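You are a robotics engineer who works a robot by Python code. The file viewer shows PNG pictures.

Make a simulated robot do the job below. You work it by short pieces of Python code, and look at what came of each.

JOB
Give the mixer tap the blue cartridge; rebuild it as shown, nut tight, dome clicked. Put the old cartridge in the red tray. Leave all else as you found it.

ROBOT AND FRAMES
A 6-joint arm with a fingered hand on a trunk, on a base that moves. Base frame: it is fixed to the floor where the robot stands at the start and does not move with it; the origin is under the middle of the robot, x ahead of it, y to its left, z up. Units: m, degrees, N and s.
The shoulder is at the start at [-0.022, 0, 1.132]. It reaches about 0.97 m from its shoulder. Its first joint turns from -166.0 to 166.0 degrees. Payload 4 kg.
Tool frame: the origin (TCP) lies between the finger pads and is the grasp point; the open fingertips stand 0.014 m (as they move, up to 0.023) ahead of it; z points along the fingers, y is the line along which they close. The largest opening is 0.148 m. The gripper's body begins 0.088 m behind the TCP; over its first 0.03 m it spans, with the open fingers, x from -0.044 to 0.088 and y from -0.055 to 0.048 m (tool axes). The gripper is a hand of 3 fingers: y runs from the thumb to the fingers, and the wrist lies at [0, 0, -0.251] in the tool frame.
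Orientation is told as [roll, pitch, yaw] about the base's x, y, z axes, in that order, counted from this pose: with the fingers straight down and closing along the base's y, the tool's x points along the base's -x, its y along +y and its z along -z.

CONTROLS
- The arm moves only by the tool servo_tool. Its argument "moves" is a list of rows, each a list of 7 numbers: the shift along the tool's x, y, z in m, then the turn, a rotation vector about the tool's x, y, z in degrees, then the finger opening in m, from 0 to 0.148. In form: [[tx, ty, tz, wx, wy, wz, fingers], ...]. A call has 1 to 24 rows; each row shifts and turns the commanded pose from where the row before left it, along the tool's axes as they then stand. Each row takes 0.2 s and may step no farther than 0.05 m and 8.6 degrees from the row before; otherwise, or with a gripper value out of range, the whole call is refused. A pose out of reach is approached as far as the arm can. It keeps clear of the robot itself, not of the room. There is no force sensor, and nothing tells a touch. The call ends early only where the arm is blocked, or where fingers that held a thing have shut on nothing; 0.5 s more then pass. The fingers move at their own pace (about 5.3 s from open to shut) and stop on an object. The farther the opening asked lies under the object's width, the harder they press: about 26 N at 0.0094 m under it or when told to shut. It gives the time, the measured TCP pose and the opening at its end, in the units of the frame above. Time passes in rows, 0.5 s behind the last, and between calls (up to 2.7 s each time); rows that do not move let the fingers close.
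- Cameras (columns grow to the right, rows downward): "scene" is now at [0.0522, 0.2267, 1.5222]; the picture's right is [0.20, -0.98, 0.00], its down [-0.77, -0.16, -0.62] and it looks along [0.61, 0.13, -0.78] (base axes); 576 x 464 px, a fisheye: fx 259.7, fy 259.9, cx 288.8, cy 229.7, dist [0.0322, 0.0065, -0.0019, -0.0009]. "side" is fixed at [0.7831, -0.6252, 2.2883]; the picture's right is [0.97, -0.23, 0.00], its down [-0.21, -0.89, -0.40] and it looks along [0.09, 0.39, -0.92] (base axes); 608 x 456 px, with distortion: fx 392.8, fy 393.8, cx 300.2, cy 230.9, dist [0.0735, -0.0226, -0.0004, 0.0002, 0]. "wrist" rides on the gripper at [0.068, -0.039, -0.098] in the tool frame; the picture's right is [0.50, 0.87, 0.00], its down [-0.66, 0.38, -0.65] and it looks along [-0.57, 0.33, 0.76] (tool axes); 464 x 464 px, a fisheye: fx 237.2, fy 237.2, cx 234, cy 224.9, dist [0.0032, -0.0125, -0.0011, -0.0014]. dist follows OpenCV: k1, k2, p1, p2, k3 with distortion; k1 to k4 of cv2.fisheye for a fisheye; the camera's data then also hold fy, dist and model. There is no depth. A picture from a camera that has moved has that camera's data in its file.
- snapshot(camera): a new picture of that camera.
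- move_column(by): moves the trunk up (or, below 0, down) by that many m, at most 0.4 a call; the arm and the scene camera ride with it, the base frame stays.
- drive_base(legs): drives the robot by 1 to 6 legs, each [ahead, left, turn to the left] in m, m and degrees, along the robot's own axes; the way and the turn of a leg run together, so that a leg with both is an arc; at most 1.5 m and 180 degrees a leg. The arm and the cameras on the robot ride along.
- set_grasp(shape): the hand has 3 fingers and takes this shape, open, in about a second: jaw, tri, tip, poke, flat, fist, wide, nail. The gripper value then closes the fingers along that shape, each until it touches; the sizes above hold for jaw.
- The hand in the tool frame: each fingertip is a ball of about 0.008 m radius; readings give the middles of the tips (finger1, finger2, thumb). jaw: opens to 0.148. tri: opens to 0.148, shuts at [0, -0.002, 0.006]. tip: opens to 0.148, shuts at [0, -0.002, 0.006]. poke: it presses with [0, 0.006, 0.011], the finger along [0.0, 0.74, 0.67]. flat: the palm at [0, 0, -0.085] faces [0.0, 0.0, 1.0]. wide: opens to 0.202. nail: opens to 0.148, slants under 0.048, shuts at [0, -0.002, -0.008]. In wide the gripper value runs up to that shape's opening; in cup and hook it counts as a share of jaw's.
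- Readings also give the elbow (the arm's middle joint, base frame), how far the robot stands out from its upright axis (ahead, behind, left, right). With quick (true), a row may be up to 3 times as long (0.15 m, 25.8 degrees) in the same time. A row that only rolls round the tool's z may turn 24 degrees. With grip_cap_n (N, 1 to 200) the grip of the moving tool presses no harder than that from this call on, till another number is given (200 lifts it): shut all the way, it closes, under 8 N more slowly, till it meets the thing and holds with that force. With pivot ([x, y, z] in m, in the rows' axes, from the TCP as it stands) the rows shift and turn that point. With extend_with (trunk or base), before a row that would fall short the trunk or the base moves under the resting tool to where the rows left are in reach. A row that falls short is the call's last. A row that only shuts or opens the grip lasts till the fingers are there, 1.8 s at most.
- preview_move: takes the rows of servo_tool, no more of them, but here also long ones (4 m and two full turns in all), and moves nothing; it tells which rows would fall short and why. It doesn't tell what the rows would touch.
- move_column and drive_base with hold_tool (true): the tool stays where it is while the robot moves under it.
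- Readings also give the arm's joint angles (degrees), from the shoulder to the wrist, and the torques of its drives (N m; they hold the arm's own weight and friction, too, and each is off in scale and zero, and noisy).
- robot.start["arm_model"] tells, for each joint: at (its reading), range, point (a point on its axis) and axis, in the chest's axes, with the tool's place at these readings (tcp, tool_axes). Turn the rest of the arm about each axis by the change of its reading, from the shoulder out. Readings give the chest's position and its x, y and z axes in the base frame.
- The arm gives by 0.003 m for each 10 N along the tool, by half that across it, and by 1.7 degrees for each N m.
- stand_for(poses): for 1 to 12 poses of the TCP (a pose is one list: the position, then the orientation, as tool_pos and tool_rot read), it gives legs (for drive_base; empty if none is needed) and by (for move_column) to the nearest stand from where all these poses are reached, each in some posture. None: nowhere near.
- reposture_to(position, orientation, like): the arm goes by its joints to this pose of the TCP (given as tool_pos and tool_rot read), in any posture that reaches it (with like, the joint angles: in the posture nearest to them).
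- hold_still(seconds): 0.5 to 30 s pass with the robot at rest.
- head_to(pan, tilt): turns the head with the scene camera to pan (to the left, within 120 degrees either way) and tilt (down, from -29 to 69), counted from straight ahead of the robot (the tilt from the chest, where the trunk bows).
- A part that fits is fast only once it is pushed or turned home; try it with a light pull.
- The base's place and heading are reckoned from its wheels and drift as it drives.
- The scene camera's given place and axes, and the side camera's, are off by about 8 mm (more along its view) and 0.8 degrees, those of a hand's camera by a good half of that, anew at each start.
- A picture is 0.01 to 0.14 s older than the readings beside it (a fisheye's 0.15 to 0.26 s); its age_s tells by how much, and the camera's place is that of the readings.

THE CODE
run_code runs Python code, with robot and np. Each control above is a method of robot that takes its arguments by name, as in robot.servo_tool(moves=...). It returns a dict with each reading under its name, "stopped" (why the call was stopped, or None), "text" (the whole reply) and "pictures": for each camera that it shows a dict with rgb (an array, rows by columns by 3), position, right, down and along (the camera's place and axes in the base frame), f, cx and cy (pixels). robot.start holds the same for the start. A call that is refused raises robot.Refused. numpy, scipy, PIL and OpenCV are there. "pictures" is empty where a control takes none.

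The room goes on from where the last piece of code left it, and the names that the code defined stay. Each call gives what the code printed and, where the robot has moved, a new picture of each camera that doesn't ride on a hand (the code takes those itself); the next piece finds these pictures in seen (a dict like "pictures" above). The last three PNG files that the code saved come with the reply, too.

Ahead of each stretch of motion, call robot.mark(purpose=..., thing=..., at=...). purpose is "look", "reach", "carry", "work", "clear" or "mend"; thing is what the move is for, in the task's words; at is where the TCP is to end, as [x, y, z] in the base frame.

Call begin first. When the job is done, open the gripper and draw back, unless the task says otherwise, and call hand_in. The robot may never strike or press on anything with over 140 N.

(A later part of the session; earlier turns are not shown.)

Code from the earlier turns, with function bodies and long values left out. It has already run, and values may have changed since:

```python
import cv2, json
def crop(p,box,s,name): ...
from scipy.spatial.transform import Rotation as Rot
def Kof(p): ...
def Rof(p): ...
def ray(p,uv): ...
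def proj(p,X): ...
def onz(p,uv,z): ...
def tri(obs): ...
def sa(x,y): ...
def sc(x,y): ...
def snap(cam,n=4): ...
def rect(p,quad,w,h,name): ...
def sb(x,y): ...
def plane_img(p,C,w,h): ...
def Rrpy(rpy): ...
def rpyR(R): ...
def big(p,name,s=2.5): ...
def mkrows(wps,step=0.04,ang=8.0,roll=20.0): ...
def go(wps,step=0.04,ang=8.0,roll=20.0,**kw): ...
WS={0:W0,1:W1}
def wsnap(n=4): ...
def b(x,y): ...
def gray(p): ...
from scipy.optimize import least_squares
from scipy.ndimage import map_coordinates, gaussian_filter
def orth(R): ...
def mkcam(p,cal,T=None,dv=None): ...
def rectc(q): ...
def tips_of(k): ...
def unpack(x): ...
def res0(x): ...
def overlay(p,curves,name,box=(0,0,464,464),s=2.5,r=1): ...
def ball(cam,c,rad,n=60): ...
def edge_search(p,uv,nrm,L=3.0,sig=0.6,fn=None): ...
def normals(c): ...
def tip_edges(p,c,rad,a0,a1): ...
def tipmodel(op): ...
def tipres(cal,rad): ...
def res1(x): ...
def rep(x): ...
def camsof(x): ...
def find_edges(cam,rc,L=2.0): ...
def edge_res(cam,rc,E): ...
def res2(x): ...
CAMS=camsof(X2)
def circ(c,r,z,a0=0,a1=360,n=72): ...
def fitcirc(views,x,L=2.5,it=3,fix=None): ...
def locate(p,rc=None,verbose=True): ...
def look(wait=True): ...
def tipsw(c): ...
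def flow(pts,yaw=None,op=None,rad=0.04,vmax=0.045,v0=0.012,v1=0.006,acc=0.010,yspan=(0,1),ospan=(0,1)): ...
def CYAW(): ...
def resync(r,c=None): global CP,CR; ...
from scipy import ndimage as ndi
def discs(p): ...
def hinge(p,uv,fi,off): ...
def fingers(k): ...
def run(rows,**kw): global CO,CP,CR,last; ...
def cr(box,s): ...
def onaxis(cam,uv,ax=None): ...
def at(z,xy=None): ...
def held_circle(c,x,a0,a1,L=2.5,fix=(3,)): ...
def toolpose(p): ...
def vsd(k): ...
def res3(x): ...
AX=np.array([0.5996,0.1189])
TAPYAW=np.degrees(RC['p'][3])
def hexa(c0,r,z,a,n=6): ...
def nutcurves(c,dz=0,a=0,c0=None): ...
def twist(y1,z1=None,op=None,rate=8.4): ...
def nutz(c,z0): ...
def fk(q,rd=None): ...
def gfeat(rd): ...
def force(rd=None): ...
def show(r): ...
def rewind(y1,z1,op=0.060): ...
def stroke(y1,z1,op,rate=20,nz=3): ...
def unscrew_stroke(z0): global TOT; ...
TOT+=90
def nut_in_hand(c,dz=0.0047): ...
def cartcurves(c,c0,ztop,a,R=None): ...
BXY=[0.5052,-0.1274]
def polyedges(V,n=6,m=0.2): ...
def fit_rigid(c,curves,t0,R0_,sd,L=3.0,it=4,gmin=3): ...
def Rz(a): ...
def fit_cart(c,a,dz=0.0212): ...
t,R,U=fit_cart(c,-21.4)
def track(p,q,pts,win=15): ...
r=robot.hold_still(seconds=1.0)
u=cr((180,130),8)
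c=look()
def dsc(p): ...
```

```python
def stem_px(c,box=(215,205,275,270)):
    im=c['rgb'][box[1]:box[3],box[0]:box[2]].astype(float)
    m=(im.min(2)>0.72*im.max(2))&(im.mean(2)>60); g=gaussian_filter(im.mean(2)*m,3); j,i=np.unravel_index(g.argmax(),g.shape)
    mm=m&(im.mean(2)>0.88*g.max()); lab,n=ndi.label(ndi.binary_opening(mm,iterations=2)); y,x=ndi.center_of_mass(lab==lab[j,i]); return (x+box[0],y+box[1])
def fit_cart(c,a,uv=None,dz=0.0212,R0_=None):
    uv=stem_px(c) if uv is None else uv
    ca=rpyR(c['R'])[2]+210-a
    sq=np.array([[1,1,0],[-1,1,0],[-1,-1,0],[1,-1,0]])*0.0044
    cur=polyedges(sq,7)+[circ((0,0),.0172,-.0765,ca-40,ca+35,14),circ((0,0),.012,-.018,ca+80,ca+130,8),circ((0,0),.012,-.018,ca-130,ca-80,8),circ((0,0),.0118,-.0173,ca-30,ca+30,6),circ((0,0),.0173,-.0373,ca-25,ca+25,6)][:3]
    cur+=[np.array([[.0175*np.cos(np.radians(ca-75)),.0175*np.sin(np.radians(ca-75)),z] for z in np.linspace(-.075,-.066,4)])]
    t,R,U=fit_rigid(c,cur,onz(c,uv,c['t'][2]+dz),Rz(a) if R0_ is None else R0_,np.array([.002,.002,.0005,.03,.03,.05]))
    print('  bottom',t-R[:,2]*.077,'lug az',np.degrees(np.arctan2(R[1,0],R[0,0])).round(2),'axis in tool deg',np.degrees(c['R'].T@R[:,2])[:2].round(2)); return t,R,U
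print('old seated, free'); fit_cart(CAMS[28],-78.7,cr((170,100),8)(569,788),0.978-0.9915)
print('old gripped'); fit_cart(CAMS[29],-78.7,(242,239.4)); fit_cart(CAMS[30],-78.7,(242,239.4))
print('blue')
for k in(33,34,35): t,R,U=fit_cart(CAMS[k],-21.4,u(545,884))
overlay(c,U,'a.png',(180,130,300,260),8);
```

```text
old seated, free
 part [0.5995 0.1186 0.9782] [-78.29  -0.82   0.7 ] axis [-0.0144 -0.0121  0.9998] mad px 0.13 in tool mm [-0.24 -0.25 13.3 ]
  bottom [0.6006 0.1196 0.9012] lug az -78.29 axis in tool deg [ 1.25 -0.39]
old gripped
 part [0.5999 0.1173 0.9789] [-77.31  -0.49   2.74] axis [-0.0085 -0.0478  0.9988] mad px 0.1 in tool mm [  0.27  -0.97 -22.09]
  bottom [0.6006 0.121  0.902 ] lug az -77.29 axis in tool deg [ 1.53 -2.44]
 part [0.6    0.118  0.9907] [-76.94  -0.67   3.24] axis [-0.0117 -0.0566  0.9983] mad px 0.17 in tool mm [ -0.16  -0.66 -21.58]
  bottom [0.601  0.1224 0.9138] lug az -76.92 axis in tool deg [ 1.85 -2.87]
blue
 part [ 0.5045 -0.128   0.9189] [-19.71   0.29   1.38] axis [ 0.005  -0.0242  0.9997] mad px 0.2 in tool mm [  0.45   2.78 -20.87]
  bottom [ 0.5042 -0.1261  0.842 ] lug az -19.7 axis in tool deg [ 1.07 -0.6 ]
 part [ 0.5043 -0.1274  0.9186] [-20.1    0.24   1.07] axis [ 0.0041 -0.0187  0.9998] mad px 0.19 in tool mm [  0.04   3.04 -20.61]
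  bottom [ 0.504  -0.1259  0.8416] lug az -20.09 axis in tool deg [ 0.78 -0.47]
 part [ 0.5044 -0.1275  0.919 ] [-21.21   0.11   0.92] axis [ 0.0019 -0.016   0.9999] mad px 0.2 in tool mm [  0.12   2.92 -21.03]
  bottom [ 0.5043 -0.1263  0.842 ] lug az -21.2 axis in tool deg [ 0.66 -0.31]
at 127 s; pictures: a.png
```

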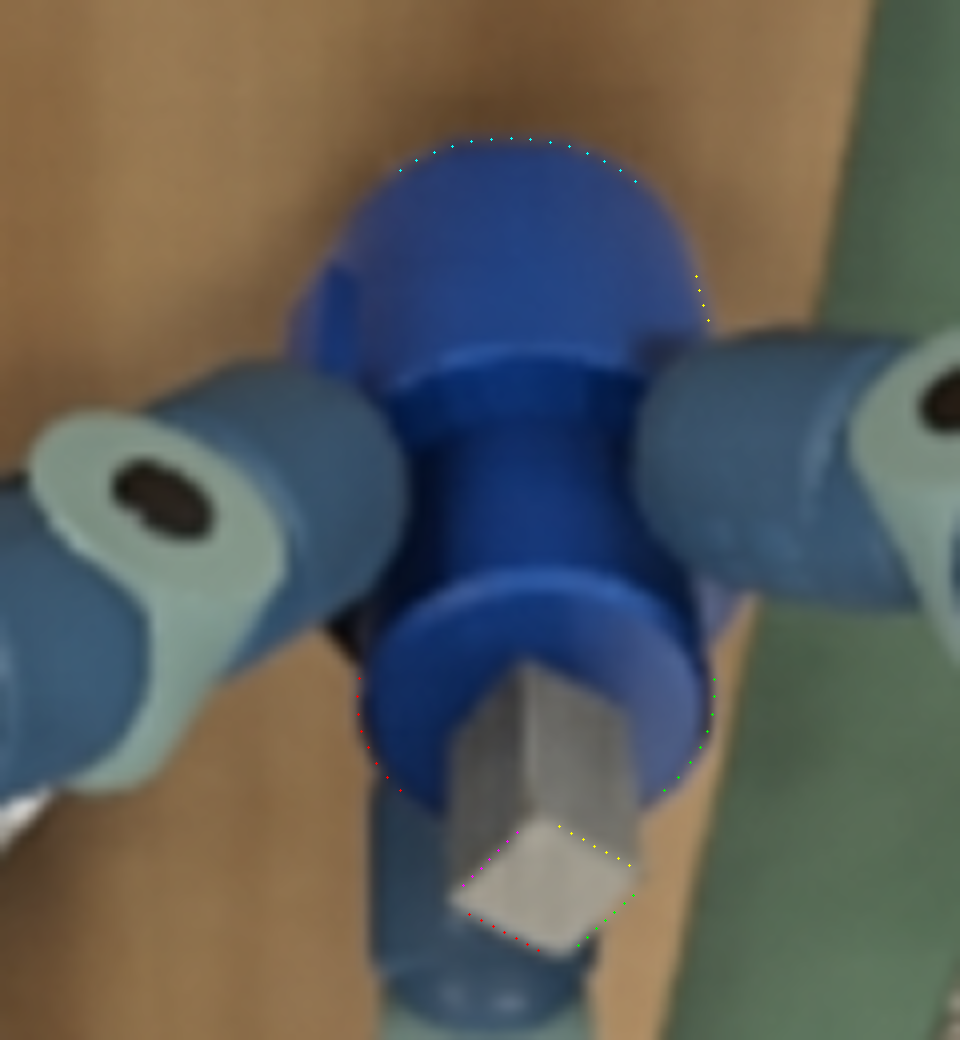

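```python
IXY=[0.5993,0.1166]
robot.mark(purpose='carry',thing='blue cartridge',at=at(0.957,IXY))
w=flow([at(1.008,[0.515,-0.10]),at(1.008,IXY),at(0.989,IXY)],yaw=15.8,yspan=(0.05,0.8),rad=[0.06,0.016],vmax=0.028,v0=0.004,v1=0.004,acc=0.004)
r=go(w)
c=look()
t,R,U=fit_cart(c,-78.7,u(545,884))
overlay(c,U+[proj(c,circ(AX,.0205,.9266)),proj(c,circ(AX,.0178,.9266))],'a.png',(180,115,300,260),8);
```

```text
t 131.9 [0.599, 0.1166, 0.989] [0.2, 0.0, 16.0] open 0.0192 tip r [20.3 19.5 16.8] z [7.  5.9 6.1] q [-24.0, 28.5, 0.0, 91.8, -3.3, 53.1, -80.0] tq [-1.97, -14.33, -0.14, -8.27, 0.01, -0.1, -0.17]
   force on hand [-0.4 -0.3 -0.4] Mz_tool 0.06 in tool [ 0.5 -0.2  0.4]
 cmd [0.5993 0.1166 0.989 ] [ 0.   0.  15.8] meas-cmd mm [-0.3  0.   0. ]
t 132.4 [0.5992, 0.1165, 0.9891] [0.2, 0.0, 16.0] open 0.0192 tip r [20.3 19.5 16.8] z [7.  5.9 6.1] q [-24.0, 28.5, 0.0, 91.8, -3.3, 53.1, -80.0] tq [-2.02, -14.59, -0.2, -7.89, -0.03, 0.03, -0.07]
   force on hand [-0.   0.2 -0.8] Mz_tool -0.03 in tool [-0.   0.2  0.8]
 wrist 36 cam in tool [ 0.0657 -0.0391 -0.0978] cam in cmd [ 0.0657 -0.0397 -0.0978]
 seen tool [0.5999 0.1157 0.9883] [ 0.28 -0.09 15.88] minus cmd mm [ 0.62 -0.91 -0.71] | camread-cmd [0.9 0.2 0.2] rms px 0.14 231
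 part [0.5988 0.1178 1.0098] [-78.51  -0.4    0.98] axis [-0.0069 -0.0172  0.9998] mad px 0.12 in tool mm [  0.51   2.45 -21.48]
  bottom [0.5993 0.1191 0.9328] lug az -78.51 axis in tool deg [ 0.57 -0.56]
at 132 s; pictures: scene, side, a.png
```

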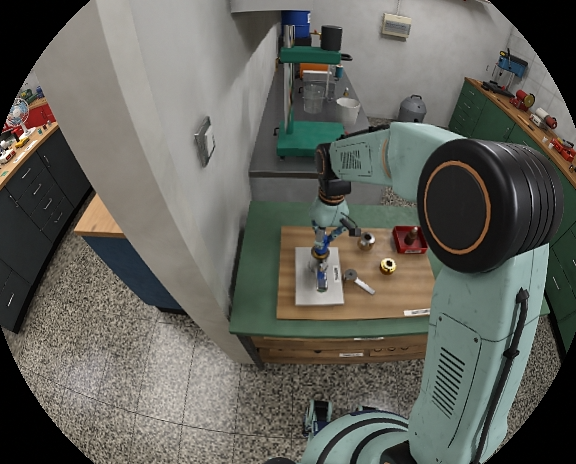

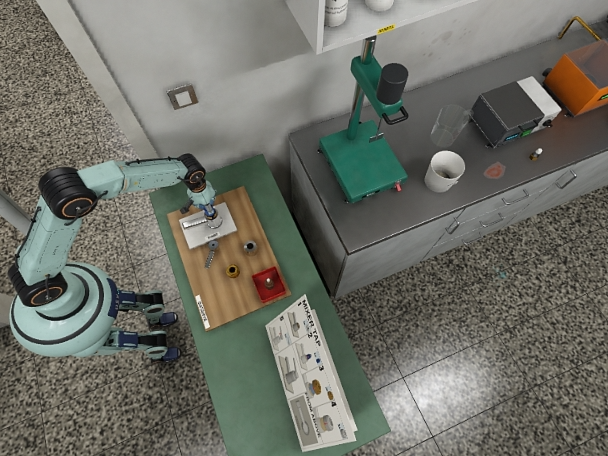

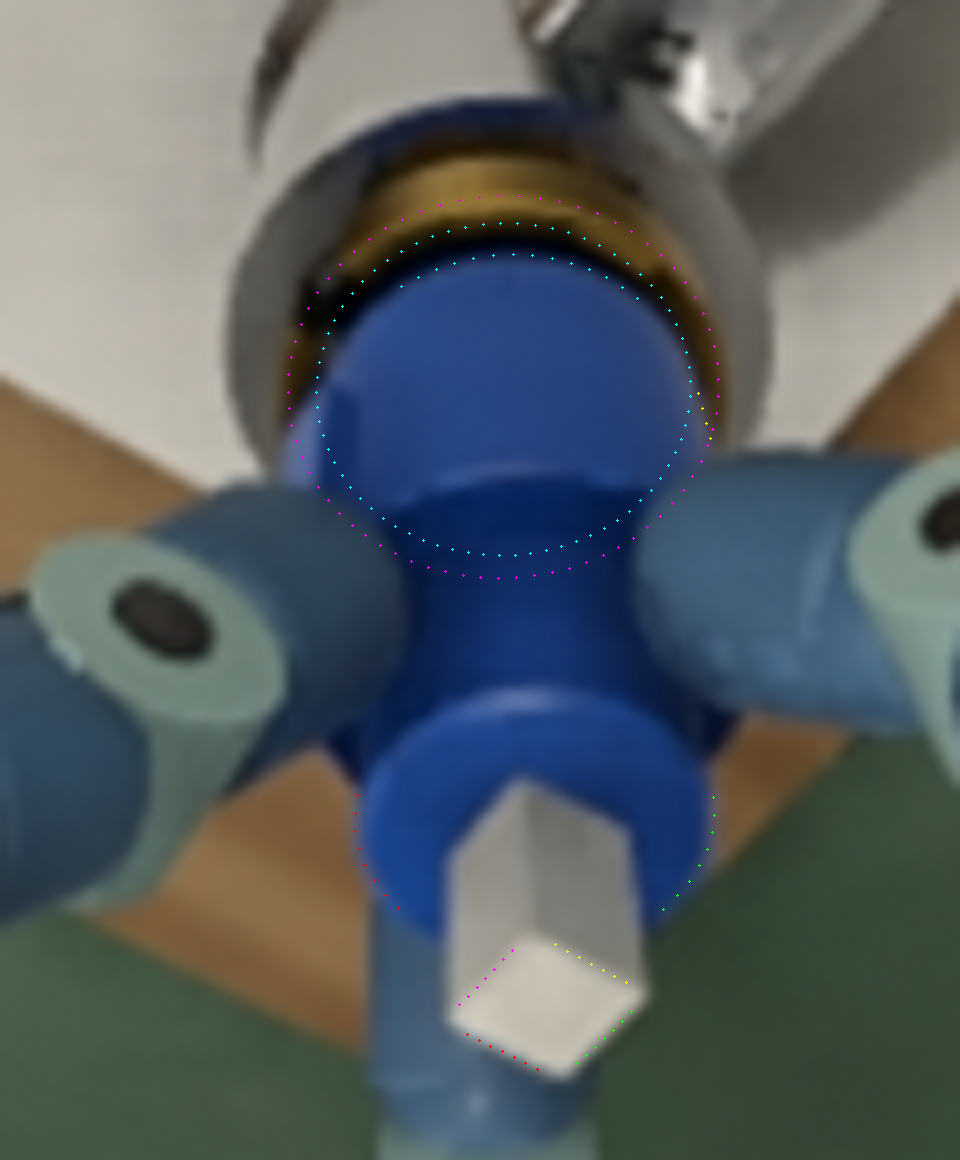

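```python
robot.mark(purpose='work',thing='blue cartridge',at=at(0.956,IXY))
r=go([(at(0.977,[0.5994,0.1166]),None,None,0.003)])
if force()[0][2]<2.5:
    IXY=[0.5996,0.1171]
    r=go([(at(0.959,IXY),None,None,0.003)])
c=look()
print(onaxis(c,stem_px(c)))
overlay(c,cartcurves(c,AX,0.978,TAPYAW-90)[:4],'a.png',(180,115,300,260),8);
```

```text
t 133.8 [0.5997, 0.1153, 0.9779] [0.1, -0.1, 16.0] open 0.0193 tip r [20.3 19.5 16.8] z [7.  5.9 6.1] q [-23.9, 29.4, 0.0, 92.4, -3.4, 51.6, -79.9] tq [-2.11, -13.63, 0.33, -7.83, 0.1, 0.1, -0.1]
   force on hand [ 0.4 -0.3  0.5] Mz_tool -0.01 in tool [-0.3 -0.4 -0.5]
 cmd [0.5994 0.1166 0.977 ] [ 0.   0.  15.8] meas-cmd mm [ 0.3 -1.3  0.9]
t 135.7 [0.6007, 0.117, 0.9599] [0.1, -0.1, 16.0] open 0.0193 tip r [20.6 18.8 16.8] z [6.7 5.6 6.1] q [-23.9, 31.0, 0.0, 92.9, -3.6, 49.5, -79.7] tq [-3.99, -14.75, -0.14, -7.22, 0.3, -0.03, -0.03]
   force on hand [ 0.7 -1.7 -0.6] Mz_tool -0.02 in tool [-0.2 -1.9  0.6]
 cmd [0.5996 0.1171 0.959 ] [ 0.   0.  15.8] meas-cmd mm [ 1.1 -0.1  0.9]
t 136.2 [0.6007, 0.1172, 0.9599] [0.1, -0.1, 16.0] open 0.0193 tip r [20.6 18.8 16.8] z [6.7 5.6 6.1] q [-24.0, 31.0, 0.0, 92.9, -3.7, 49.5, -79.7] tq [-3.84, -14.9, 0.38, -7.08, 0.33, 0.0, -0.16]
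   force on hand [ 1.  -1.9 -0.8] Mz_tool 0.08 in tool [-0.4 -2.1  0.8]
 wrist 37 cam in tool [ 0.0691 -0.039  -0.096 ] cam in cmd [ 0.068  -0.0396 -0.0967]
 seen tool [0.6001 0.1163 0.9588] [ 0.15 -0.09 15.84] minus cmd mm [ 0.48 -0.79 -0.23] | camread-cmd [ 0.4 -0.2 -0. ] rms px 0.2 222
[0.5998 0.1187 0.9787]
at 136 s; pictures: scene, side, a.png
```

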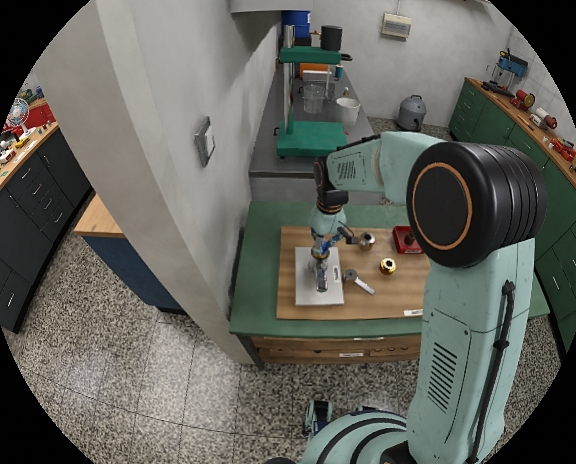

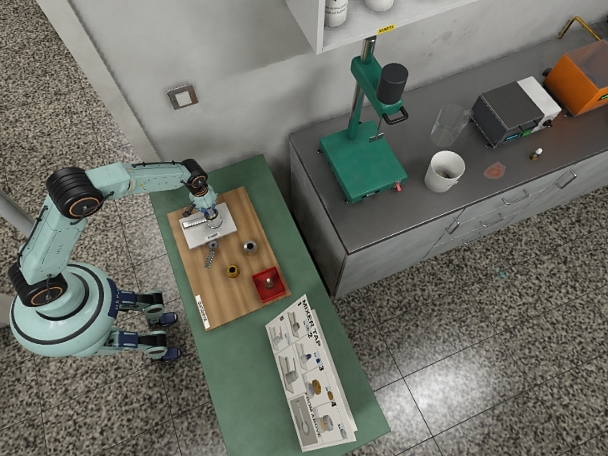

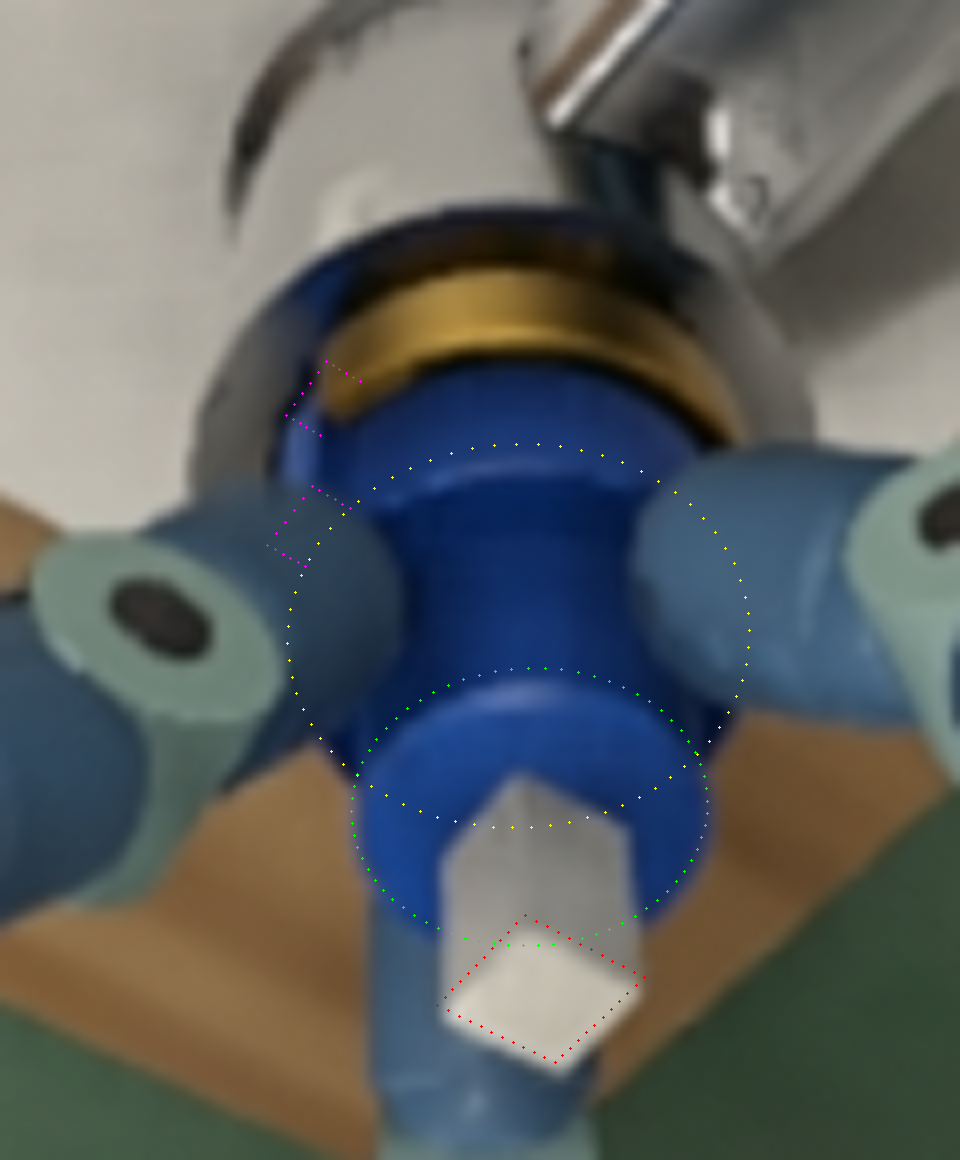

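```python
IXY=[0.5997,0.1166]
r=go([(at(0.951,IXY),None,None,0.002)])
c=look()
print(onaxis(c,stem_px(c)))
overlay(c,cartcurves(c,AX,0.978,TAPYAW-90)[:4],'a.png',(180,115,300,260),8);
```

```text
t 137.2 [0.5999, 0.1172, 0.9574] [0.2, -0.2, 15.9] open 0.0194 tip r [20.6 20.6 16.8] z [6.7 6.1 6.1] q [-23.9, 31.3, 0.0, 92.9, -3.5, 49.1, -79.8] tq [-1.49, -8.44, 0.61, -3.29, 0.11, -0.33, -0.12]
   force on hand [-0.9 -0.9 12.3] Mz_tool -0.0 in tool [  1.1  -0.5 -12.3]
 cmd [0.5997 0.1166 0.951 ] [ 0.   0.  15.8] meas-cmd mm [0.2 0.6 6.4]
t 137.7 [0.5999, 0.1171, 0.9574] [0.2, -0.2, 15.9] open 0.0194 tip r [20.6 20.6 16.8] z [6.7 6.1 6.1] q [-23.9, 31.3, 0.0, 92.9, -3.5, 49.2, -79.8] tq [-1.9, -8.83, 0.05, -2.65, 0.08, -0.06, -0.11]
   force on hand [ 0.2 -0.4 11.5] Mz_tool 0.01 in tool [ -0.1  -0.4 -11.5]
 wrist 38 cam in tool [ 0.0677 -0.039  -0.097 ] cam in cmd [ 0.0677 -0.039  -0.103 ]
 seen tool [0.6002 0.1162 0.9568] [ 0.3  -0.24 15.84] minus cmd mm [ 0.5  -0.42  5.81] | camread-cmd [0.1 0.5 6. ] rms px 0.2 218
[0.5996 0.1189 0.9773]
at 138 s; pictures: scene, side, a.png
```

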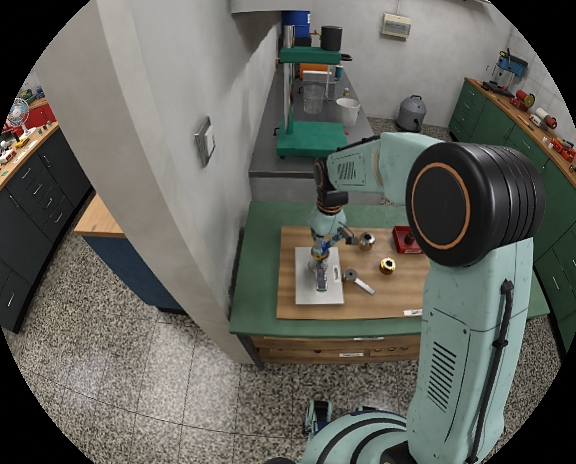

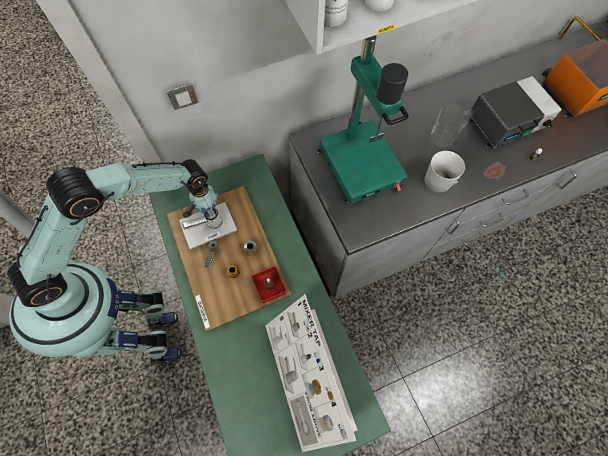

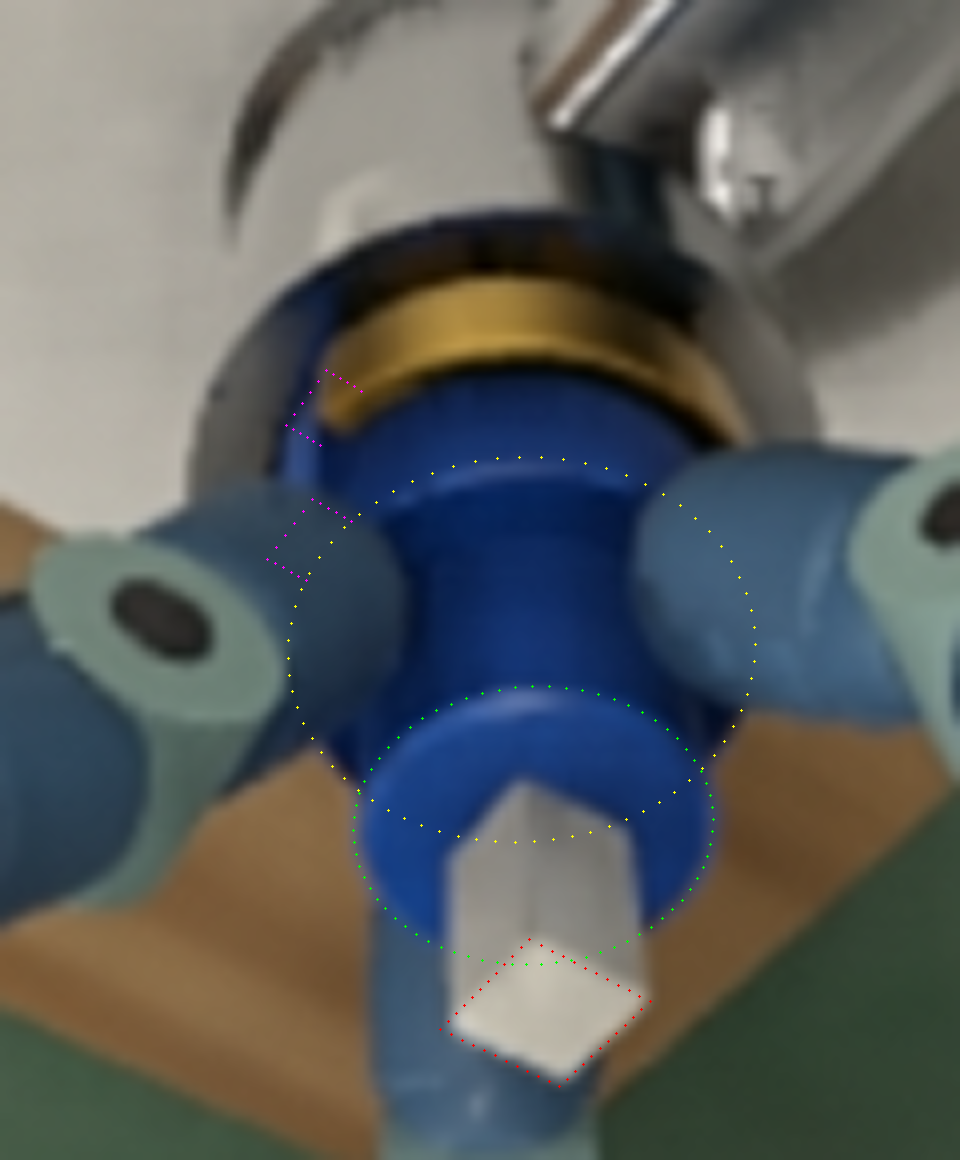

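```python
robot.mark(purpose='clear',thing='blue cartridge',at=at(1.0,IXY))
go([(at(0.956,IXY),None,None),(None,None,0.046),(at(0.963,IXY),None,0.048),(at(0.978,IXY),None,0.051),(at(1.0,IXY),None,0.055)])
y=fitcirc([(CAMS[32],0,360)],[*onz(CAMS[32],b(206,410),0.8615),0.0124],fix=[2]);NUT_POS=y
NXY=[y[0]-0.0018,y[1]+0.0008]
robot.mark(purpose='reach',thing='nut',at=at(0.849,NXY))
go(flow([at(1.025,[0.602,0.105]),at(0.99,NXY),at(0.885,NXY)],yaw=74,op=0.062,rad=[0.022,0.07],v0=0.018,v1=0.008))
c=look()
y=fitcirc([(c,0,360)],[*NUT_POS[:2],0.8615,0.0124],fix=[2]);y2=nut_in_hand(c,0.8520-c['t'][2])
overlay(c,nutcurves(c,y2[2]-0.9443,TOT-3,y2[:2])[:3],'a.png',(170,100,310,240),8);
```

```text
t 139.8 [0.5987, 0.1162, 0.9991] [0.2, -0.1, 15.9] open 0.0549 tip r [35.5 34.9 35.5] z [5.9 6.1 6.2] q [-24.1, 27.6, 0.0, 91.3, -3.3, 54.4, -80.0] tq [-1.81, -14.07, 0.28, -7.44, 0.0, 0.08, -0.12]
   force on hand [0.2 0.2 0.2] Mz_tool 0.01 in tool [-0.3  0.1 -0.2]
 cmd [0.5997 0.1166 1.    ] [ 0.   0.  15.8] meas-cmd mm [-1.  -0.4 -0.9]
circle [ 0.6376 -0.1055  0.8615  0.0122] mad mm 0.03 60
t 142.2 [0.6361, -0.1041, 0.8845] [0.5, -0.1, 74.0] open 0.0611 tip r [37.3 38.2 39. ] z [6.4 6.5 6.6] q [0.5, 36.8, 0.0, 95.7, 0.4, 40.6, -164.8] tq [-1.07, -15.56, 0.34, -6.38, 0.02, -0.14, -0.05]
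   force on hand [-0.4  0.1 -1.1] Mz_tool -0.05 in tool [0.  0.4 1.1]
 cmd [ 0.6358 -0.1047  0.885 ] [ 0.  0. 74.] meas-cmd mm [ 0.3  0.6 -0.5]
t 142.7 [0.636, -0.1039, 0.8848] [0.5, -0.1, 73.9] open 0.0611 tip r [37.3 38.2 39. ] z [6.4 6.5 6.6] q [0.5, 36.8, 0.0, 95.8, 0.4, 40.5, -164.7] tq [-0.84, -15.26, 0.11, -6.13, 0.01, -0.04, -0.11]
   force on hand [-0.   0.1 -0.7] Mz_tool -0.0 in tool [-0.1  0.   0.7]
 wrist 39 cam in tool [ 0.0676 -0.0402 -0.0971] cam in cmd [ 0.0671 -0.0408 -0.0964]
 seen tool [ 0.6383 -0.1042  0.8838] [ 0.42 -0.12 74.1 ] minus cmd mm [ 2.44  0.42 -1.16] | camread-cmd [ 0.8  0.7 -0.5] rms px 0.13 217
circle [ 0.6382 -0.1051  0.8615  0.0122] mad mm 0.05 60
circle [ 0.6383 -0.1062  0.8544  0.0239] mad mm 0.08 33
   in tool mm [ 1.92 -0.81 29.47]
at 143 s; pictures: scene, side, a.png
```

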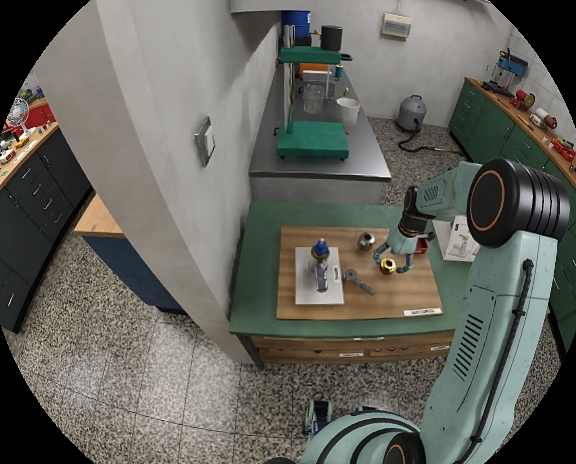

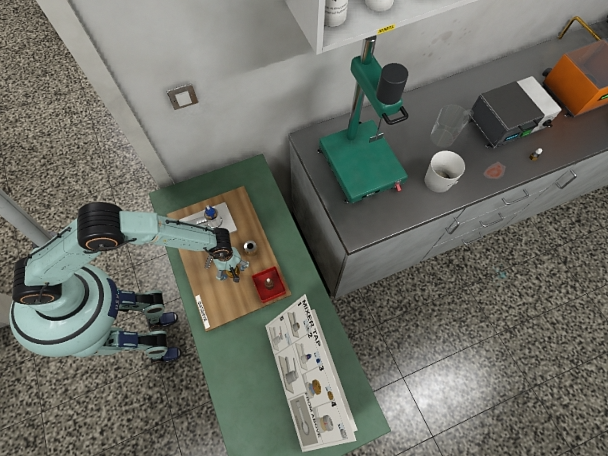

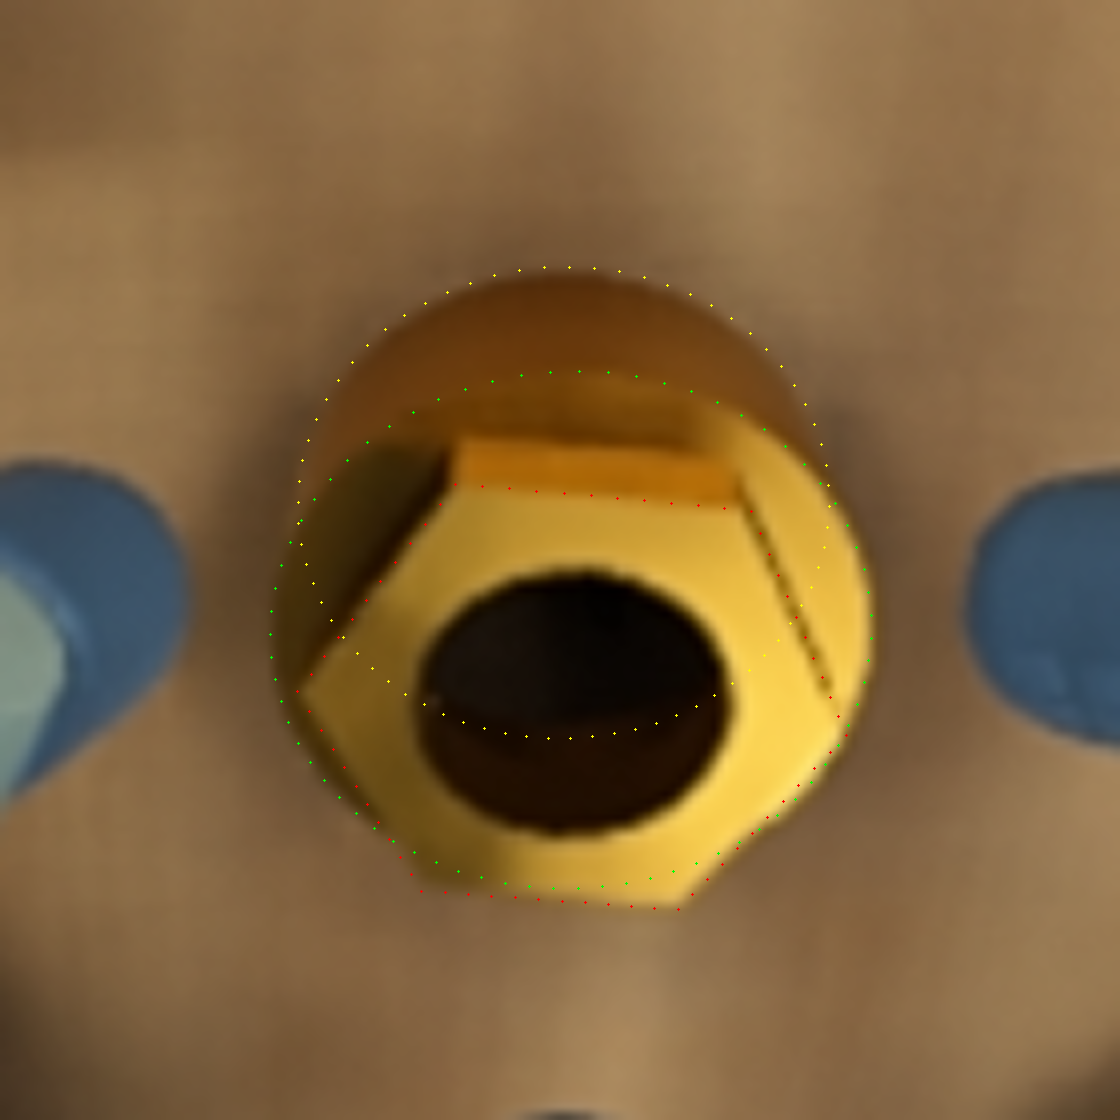

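```python
NXY=[0.6360,-0.1060]
go(flow([at(0.872,NXY),at(0.8500,NXY)],op=0.060,rad=0.005)+[(None,None,0.041)],grip_cap_n=7.5)
robot.mark(purpose='carry',thing='nut',at=at(0.946))
go(flow([at(0.862,NXY)],v0=0.003,acc=0.004))
c=look(); y=nut_in_hand(c); dsc(c)
overlay(c,nutcurves(c,y[2]-0.9443,TOT-3,y[:2])[:3],'a.png',(150,120,330,290),6);
```

```text
t 144.9 [0.6366, -0.1055, 0.8483] [0.5, -0.1, 73.9] open 0.0447 tip r [29.6 29.7 29.1] z [5.5 5.4 6.7] q [0.7, 40.7, 0.0, 95.6, 0.5, 36.8, -164.9] tq [-0.77, -15.62, 0.24, -6.56, 0.03, -0.1, -0.13]
   force on hand [-0.4  0.  -1.3] Mz_tool 0.01 in tool [0.1 0.4 1.3]
 cmd [ 0.636 -0.106  0.85 ] [ 0.  0. 74.] meas-cmd mm [ 0.6  0.5 -1.7]
t 145.9 [0.6356, -0.105, 0.861] [0.3, -0.2, 73.9] open 0.0447 tip r [30.5 29.7 29.1] z [4.9 5.4 6.7] q [0.7, 39.2, 0.0, 96.0, 0.5, 37.9, -164.9] tq [-1.07, -16.0, 0.47, -6.94, 0.08, 0.03, -0.19]
   force on hand [ 0.1 -0.5 -2.6] Mz_tool 0.06 in tool [ 0.5 -0.2  2.6]
 cmd [ 0.636 -0.106  0.862] [ 0.  0. 74.] meas-cmd mm [-0.4  1.  -1. ]
t 146.4 [0.6359, -0.105, 0.8609] [0.4, -0.1, 73.9] open 0.0447 tip r [30.5 29.7 29.1] z [4.9 5.4 6.7] q [0.7, 39.2, 0.0, 95.9, 0.5, 37.9, -164.9] tq [-0.68, -15.56, 0.45, -6.89, 0.02, -0.1, -0.12]
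   force on hand [-0.4  0.2 -1.5] Mz_tool -0.0 in tool [-0.   0.5  1.5]
 wrist 40 cam in tool [ 0.0674 -0.0399 -0.0975] cam in cmd [ 0.0667 -0.04   -0.096 ]
 seen tool [ 0.6373 -0.1057  0.8598] [ 0.39 -0.21 74.01] minus cmd mm [ 1.25  0.34 -2.19] | camread-cmd [ 0.4  1.  -1.2] rms px 0.22 209
circle [ 0.6369 -0.1059  0.8664  0.0239] mad mm 0.1 34
   in tool mm [ 0.34  0.29 -6.55]
  discs [[114.9, 203.6], [177.6, 183.3], [319.7, 173.7], [369.8, 205.5]]
at 146 s; pictures: scene, side, a.png
```

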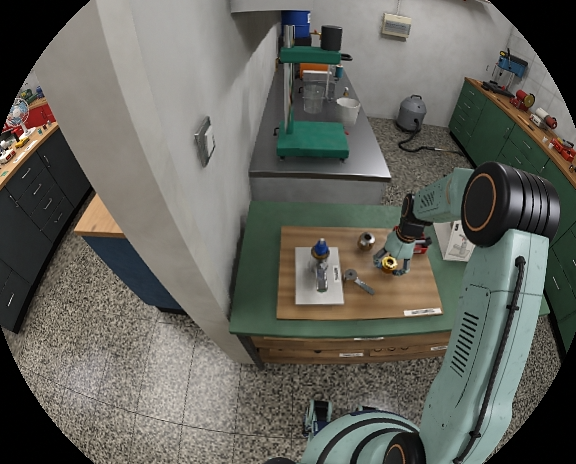

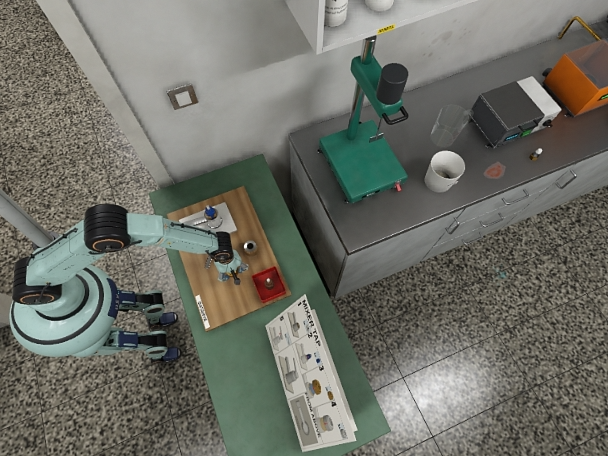

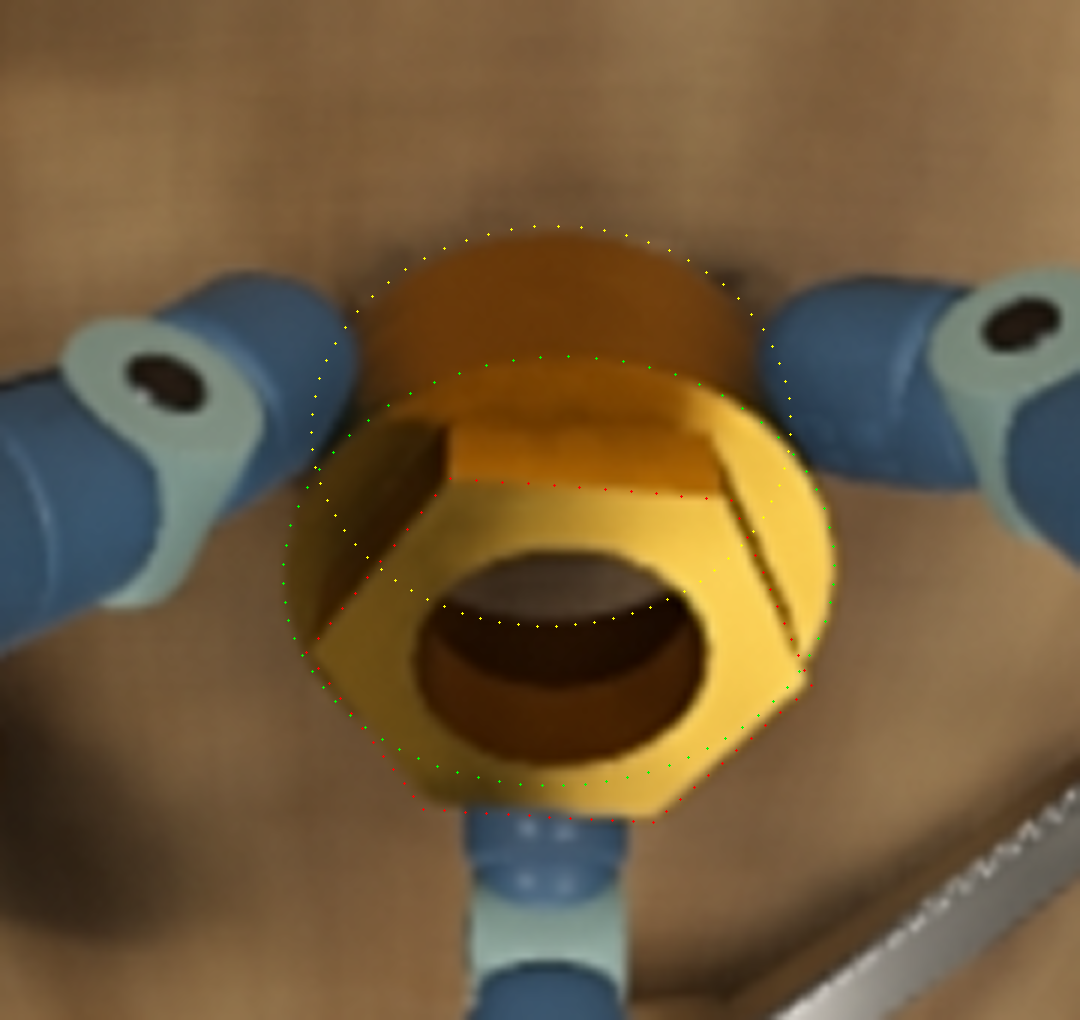

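```python
JXY=[0.5978,0.1199]
w=flow([at(1.025,[0.633,-0.08]),at(1.025,JXY),at(0.972,JXY)],yaw=102,yspan=(0.45,0.9),rad=[0.07,0.02],vmax=0.03,v0=0.005,v1=0.004,acc=0.005)
print(len(w),robot.preview_move(moves=mkrows(w)[:24])['text'])
r=go(w)
c=look(); y=nut_in_hand(c,0.0065); dsc(c)
def fit_nut(c,a,y):
    ca=rpyR(c['R'])[2]+210-a
    t_=np.radians(30+60*np.arange(6)); V=np.c_[.0208*np.cos(t_),.0208*np.sin(t_),np.full(6,.009)]
    cur=polyedges(V,7)+[circ((0,0),.0123,.009,0,350,30),circ((0,0),.0239,0,ca-110,ca+110,30),circ((0,0),.0239,-.023,ca-40,ca+40,14)]
    return fit_rigid(c,cur,y[:3],Rz(a),np.array([.002,.002,.002,.05,.05,.05]),L=2.5)
fit_nut(CAMS[27],TAPYAW+TOT-3,np.array([0.5993,0.1191,0.9918]))
t,R,U=fit_nut(c,TAPYAW+TOT-3+28,y)
overlay(c,U+[proj(c,circ(AX,.0272,.9186))],'a.png',(150,110,330,290),6);
```

```text
20 every row is in reach
fingertips at the last pose, as now bent (base frame): [[0.589, 0.091, 0.967], [0.578, 0.142, 0.967], [0.626, 0.126, 0.966]]
t 150.7 [0.5979, 0.1196, 0.9708] [-0.2, 0.0, 102.4] open 0.0447 tip r [30.5 29.7 29.1] z [4.9 5.4 6.7] q [-24.5, 29.8, 0.0, 92.8, -3.9, 50.8, -165.5] tq [-1.55, -15.54, 0.27, -8.12, -0.01, -0.11, -0.16]
   force on hand [-0.5 -0.  -2. ] Mz_tool 0.04 in tool [-0.1  0.5  2. ]
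 cmd [0.5978 0.1199 0.972 ] [  0.   0. 102.] meas-cmd mm [ 0.1 -0.3 -1.2]
t 151.2 [0.598, 0.1195, 0.9711] [-0.2, 0.0, 102.4] open 0.0447 tip r [30.5 29.7 29.1] z [4.9 5.4 6.7] q [-24.5, 29.7, 0.0, 92.8, -3.9, 50.8, -165.5] tq [-2.32, -15.07, 0.47, -7.53, -0.05, -0.12, -0.05]
   force on hand [-0.5  0.  -1. ] Mz_tool -0.03 in tool [-0.1  0.5  1. ]
 wrist 41 cam in tool [ 0.0674 -0.0386 -0.0981] cam in cmd [ 0.0675 -0.0388 -0.0973]
 seen tool [0.5983 0.1189 0.9709] [ -0.17  -0.09 102.26] minus cmd mm [ 0.5  -1.   -1.11] | camread-cmd [-0.1 -0.3 -0.7] rms px 0.14 209
circle [0.5979 0.1188 0.9771 0.0239] mad mm 0.08 34
   in tool mm [ 0.03  0.36 -6.18]
  discs [[114.6, 203.8], [177.5, 183.4], [319.6, 173.7], [369.8, 205.6]]
 part [0.5994 0.1191 0.9917] [99.51  0.1   0.26] axis [ 0.0017 -0.0046  1.    ] mad px 0.11 in tool mm [ 0.06 -0.21 -4.59]
 part [0.5979 0.1189 0.9767] [127.6   -0.31  -0.37] axis [-0.0054  0.0064  1.    ] mad px 0.11 in tool mm [-0.06  0.43 -5.8 ]
at 151 s; pictures: scene, side, a.png
```

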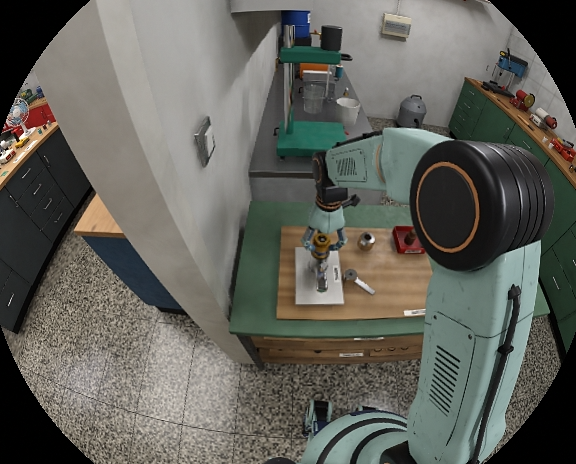

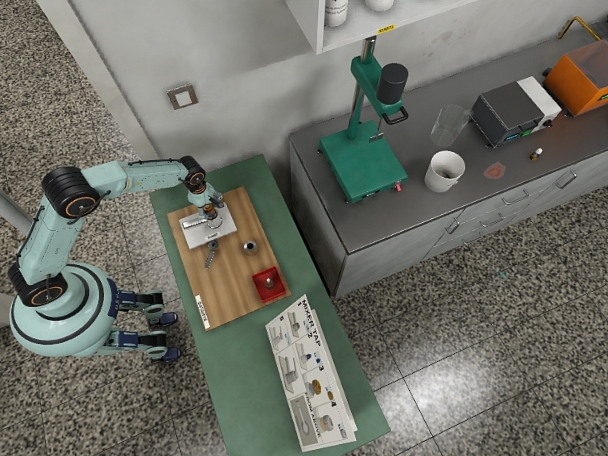

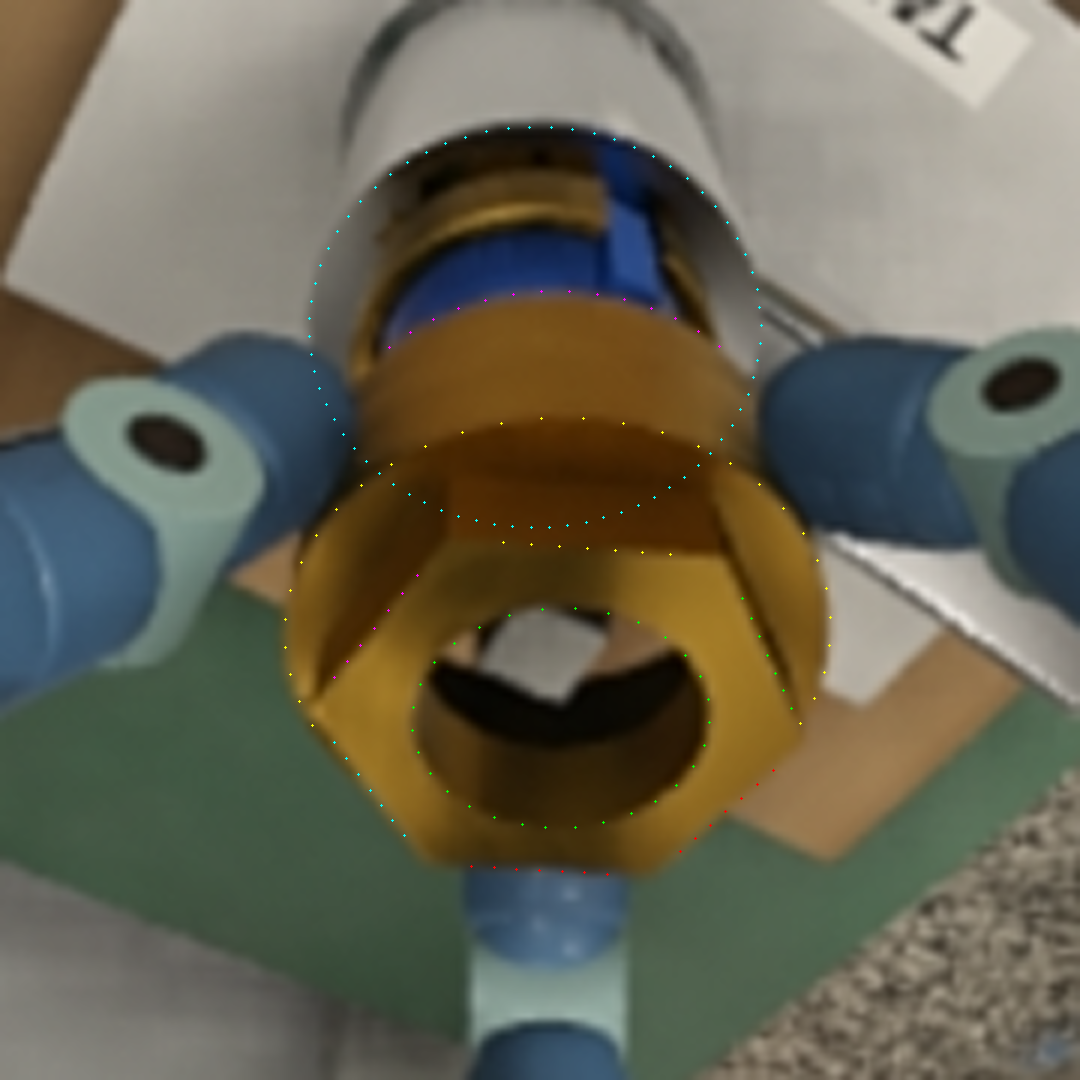

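```python
JXY=[0.5992,0.1199]
r=go([(at(0.966,[0.5993,0.1199]),None,None,0.0035),(at(0.951,JXY),None,None,0.003)])
if force()[0][2]<1.5: r=go([(at(0.942,JXY),None,None,0.0025)])
c=look(); y=nut_in_hand(c,0.006); t,R,U=fit_nut(c,127.6,y); nutz(c,t[2]-0.9443)
overlay(c,U+[proj(c,circ(AX,.0272,.9186))],'a.png',(150,110,330,290),6);
```

```text
t 153.1 [0.5985, 0.1203, 0.9513] [-0.2, 0.0, 102.4] open 0.0447 tip r [30.5 29.7 29.1] z [4.9 5.4 6.7] q [-24.3, 31.8, 0.0, 93.0, -4.0, 48.5, -165.5] tq [-2.36, -15.08, 0.35, -7.25, 0.0, -0.09, -0.09]
   force on hand [-0.3 -0.2 -0.8] Mz_tool 0.0 in tool [0.1 0.3 0.8]
 cmd [0.5992 0.1199 0.951 ] [  0.   0. 102.] meas-cmd mm [-0.7  0.4  0.3]
t 154.2 [0.5993, 0.1193, 0.9448] [-0.3, 0.0, 102.4] open 0.0454 tip r [30.5 29.7 29.1] z [4.9 5.4 6.7] q [-24.2, 32.4, 0.0, 93.2, -4.1, 47.7, -165.4] tq [-4.37, -12.31, 0.14, -5.35, 0.35, -0.21, -0.05]
   force on hand [ 0.4 -2.4  4.6] Mz_tool 0.01 in tool [ 2.5  0.2 -4.6]
 cmd [0.5992 0.1199 0.942 ] [  0.   0. 102.] meas-cmd mm [ 0.1 -0.6  2.8]
t 154.7 [0.5993, 0.1194, 0.9449] [-0.3, 0.0, 102.4] open 0.0454 tip r [30.5 29.7 29.1] z [4.9 5.4 6.7] q [-24.2, 32.4, 0.0, 93.2, -4.1, 47.7, -165.3] tq [-4.02, -12.46, 0.62, -5.78, 0.38, -0.25, -0.1]
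   force on hand [ 0.2 -2.6  4.2] Mz_tool 0.04 in tool [ 2.6  0.3 -4.2]
 wrist 42 cam in tool [ 0.068  -0.0404 -0.0974] cam in cmd [ 0.0682 -0.0404 -0.1005]
 seen tool [0.6007 0.1187 0.9437] [ -0.26  -0.05 102.22] minus cmd mm [ 1.45 -1.22  1.71] | camread-cmd [ 0.8 -0.5  2.8] rms px 0.13 201
circle [0.6006 0.1179 0.951  0.0239] mad mm 0.07 34
   in tool mm [ 0.73  0.22 -7.29]
 part [0.6007 0.1178 0.9508] [128.69  -0.91  -0.57] axis [-0.0158  0.0099  0.9998] mad px 0.2 in tool mm [ 0.83  0.14 -7.12]
circle [0.5996 0.1189 0.9487 0.024 ] mad mm 0.06 15
  nut rise mm 4.37
at 155 s; pictures: scene, side, a.png
```

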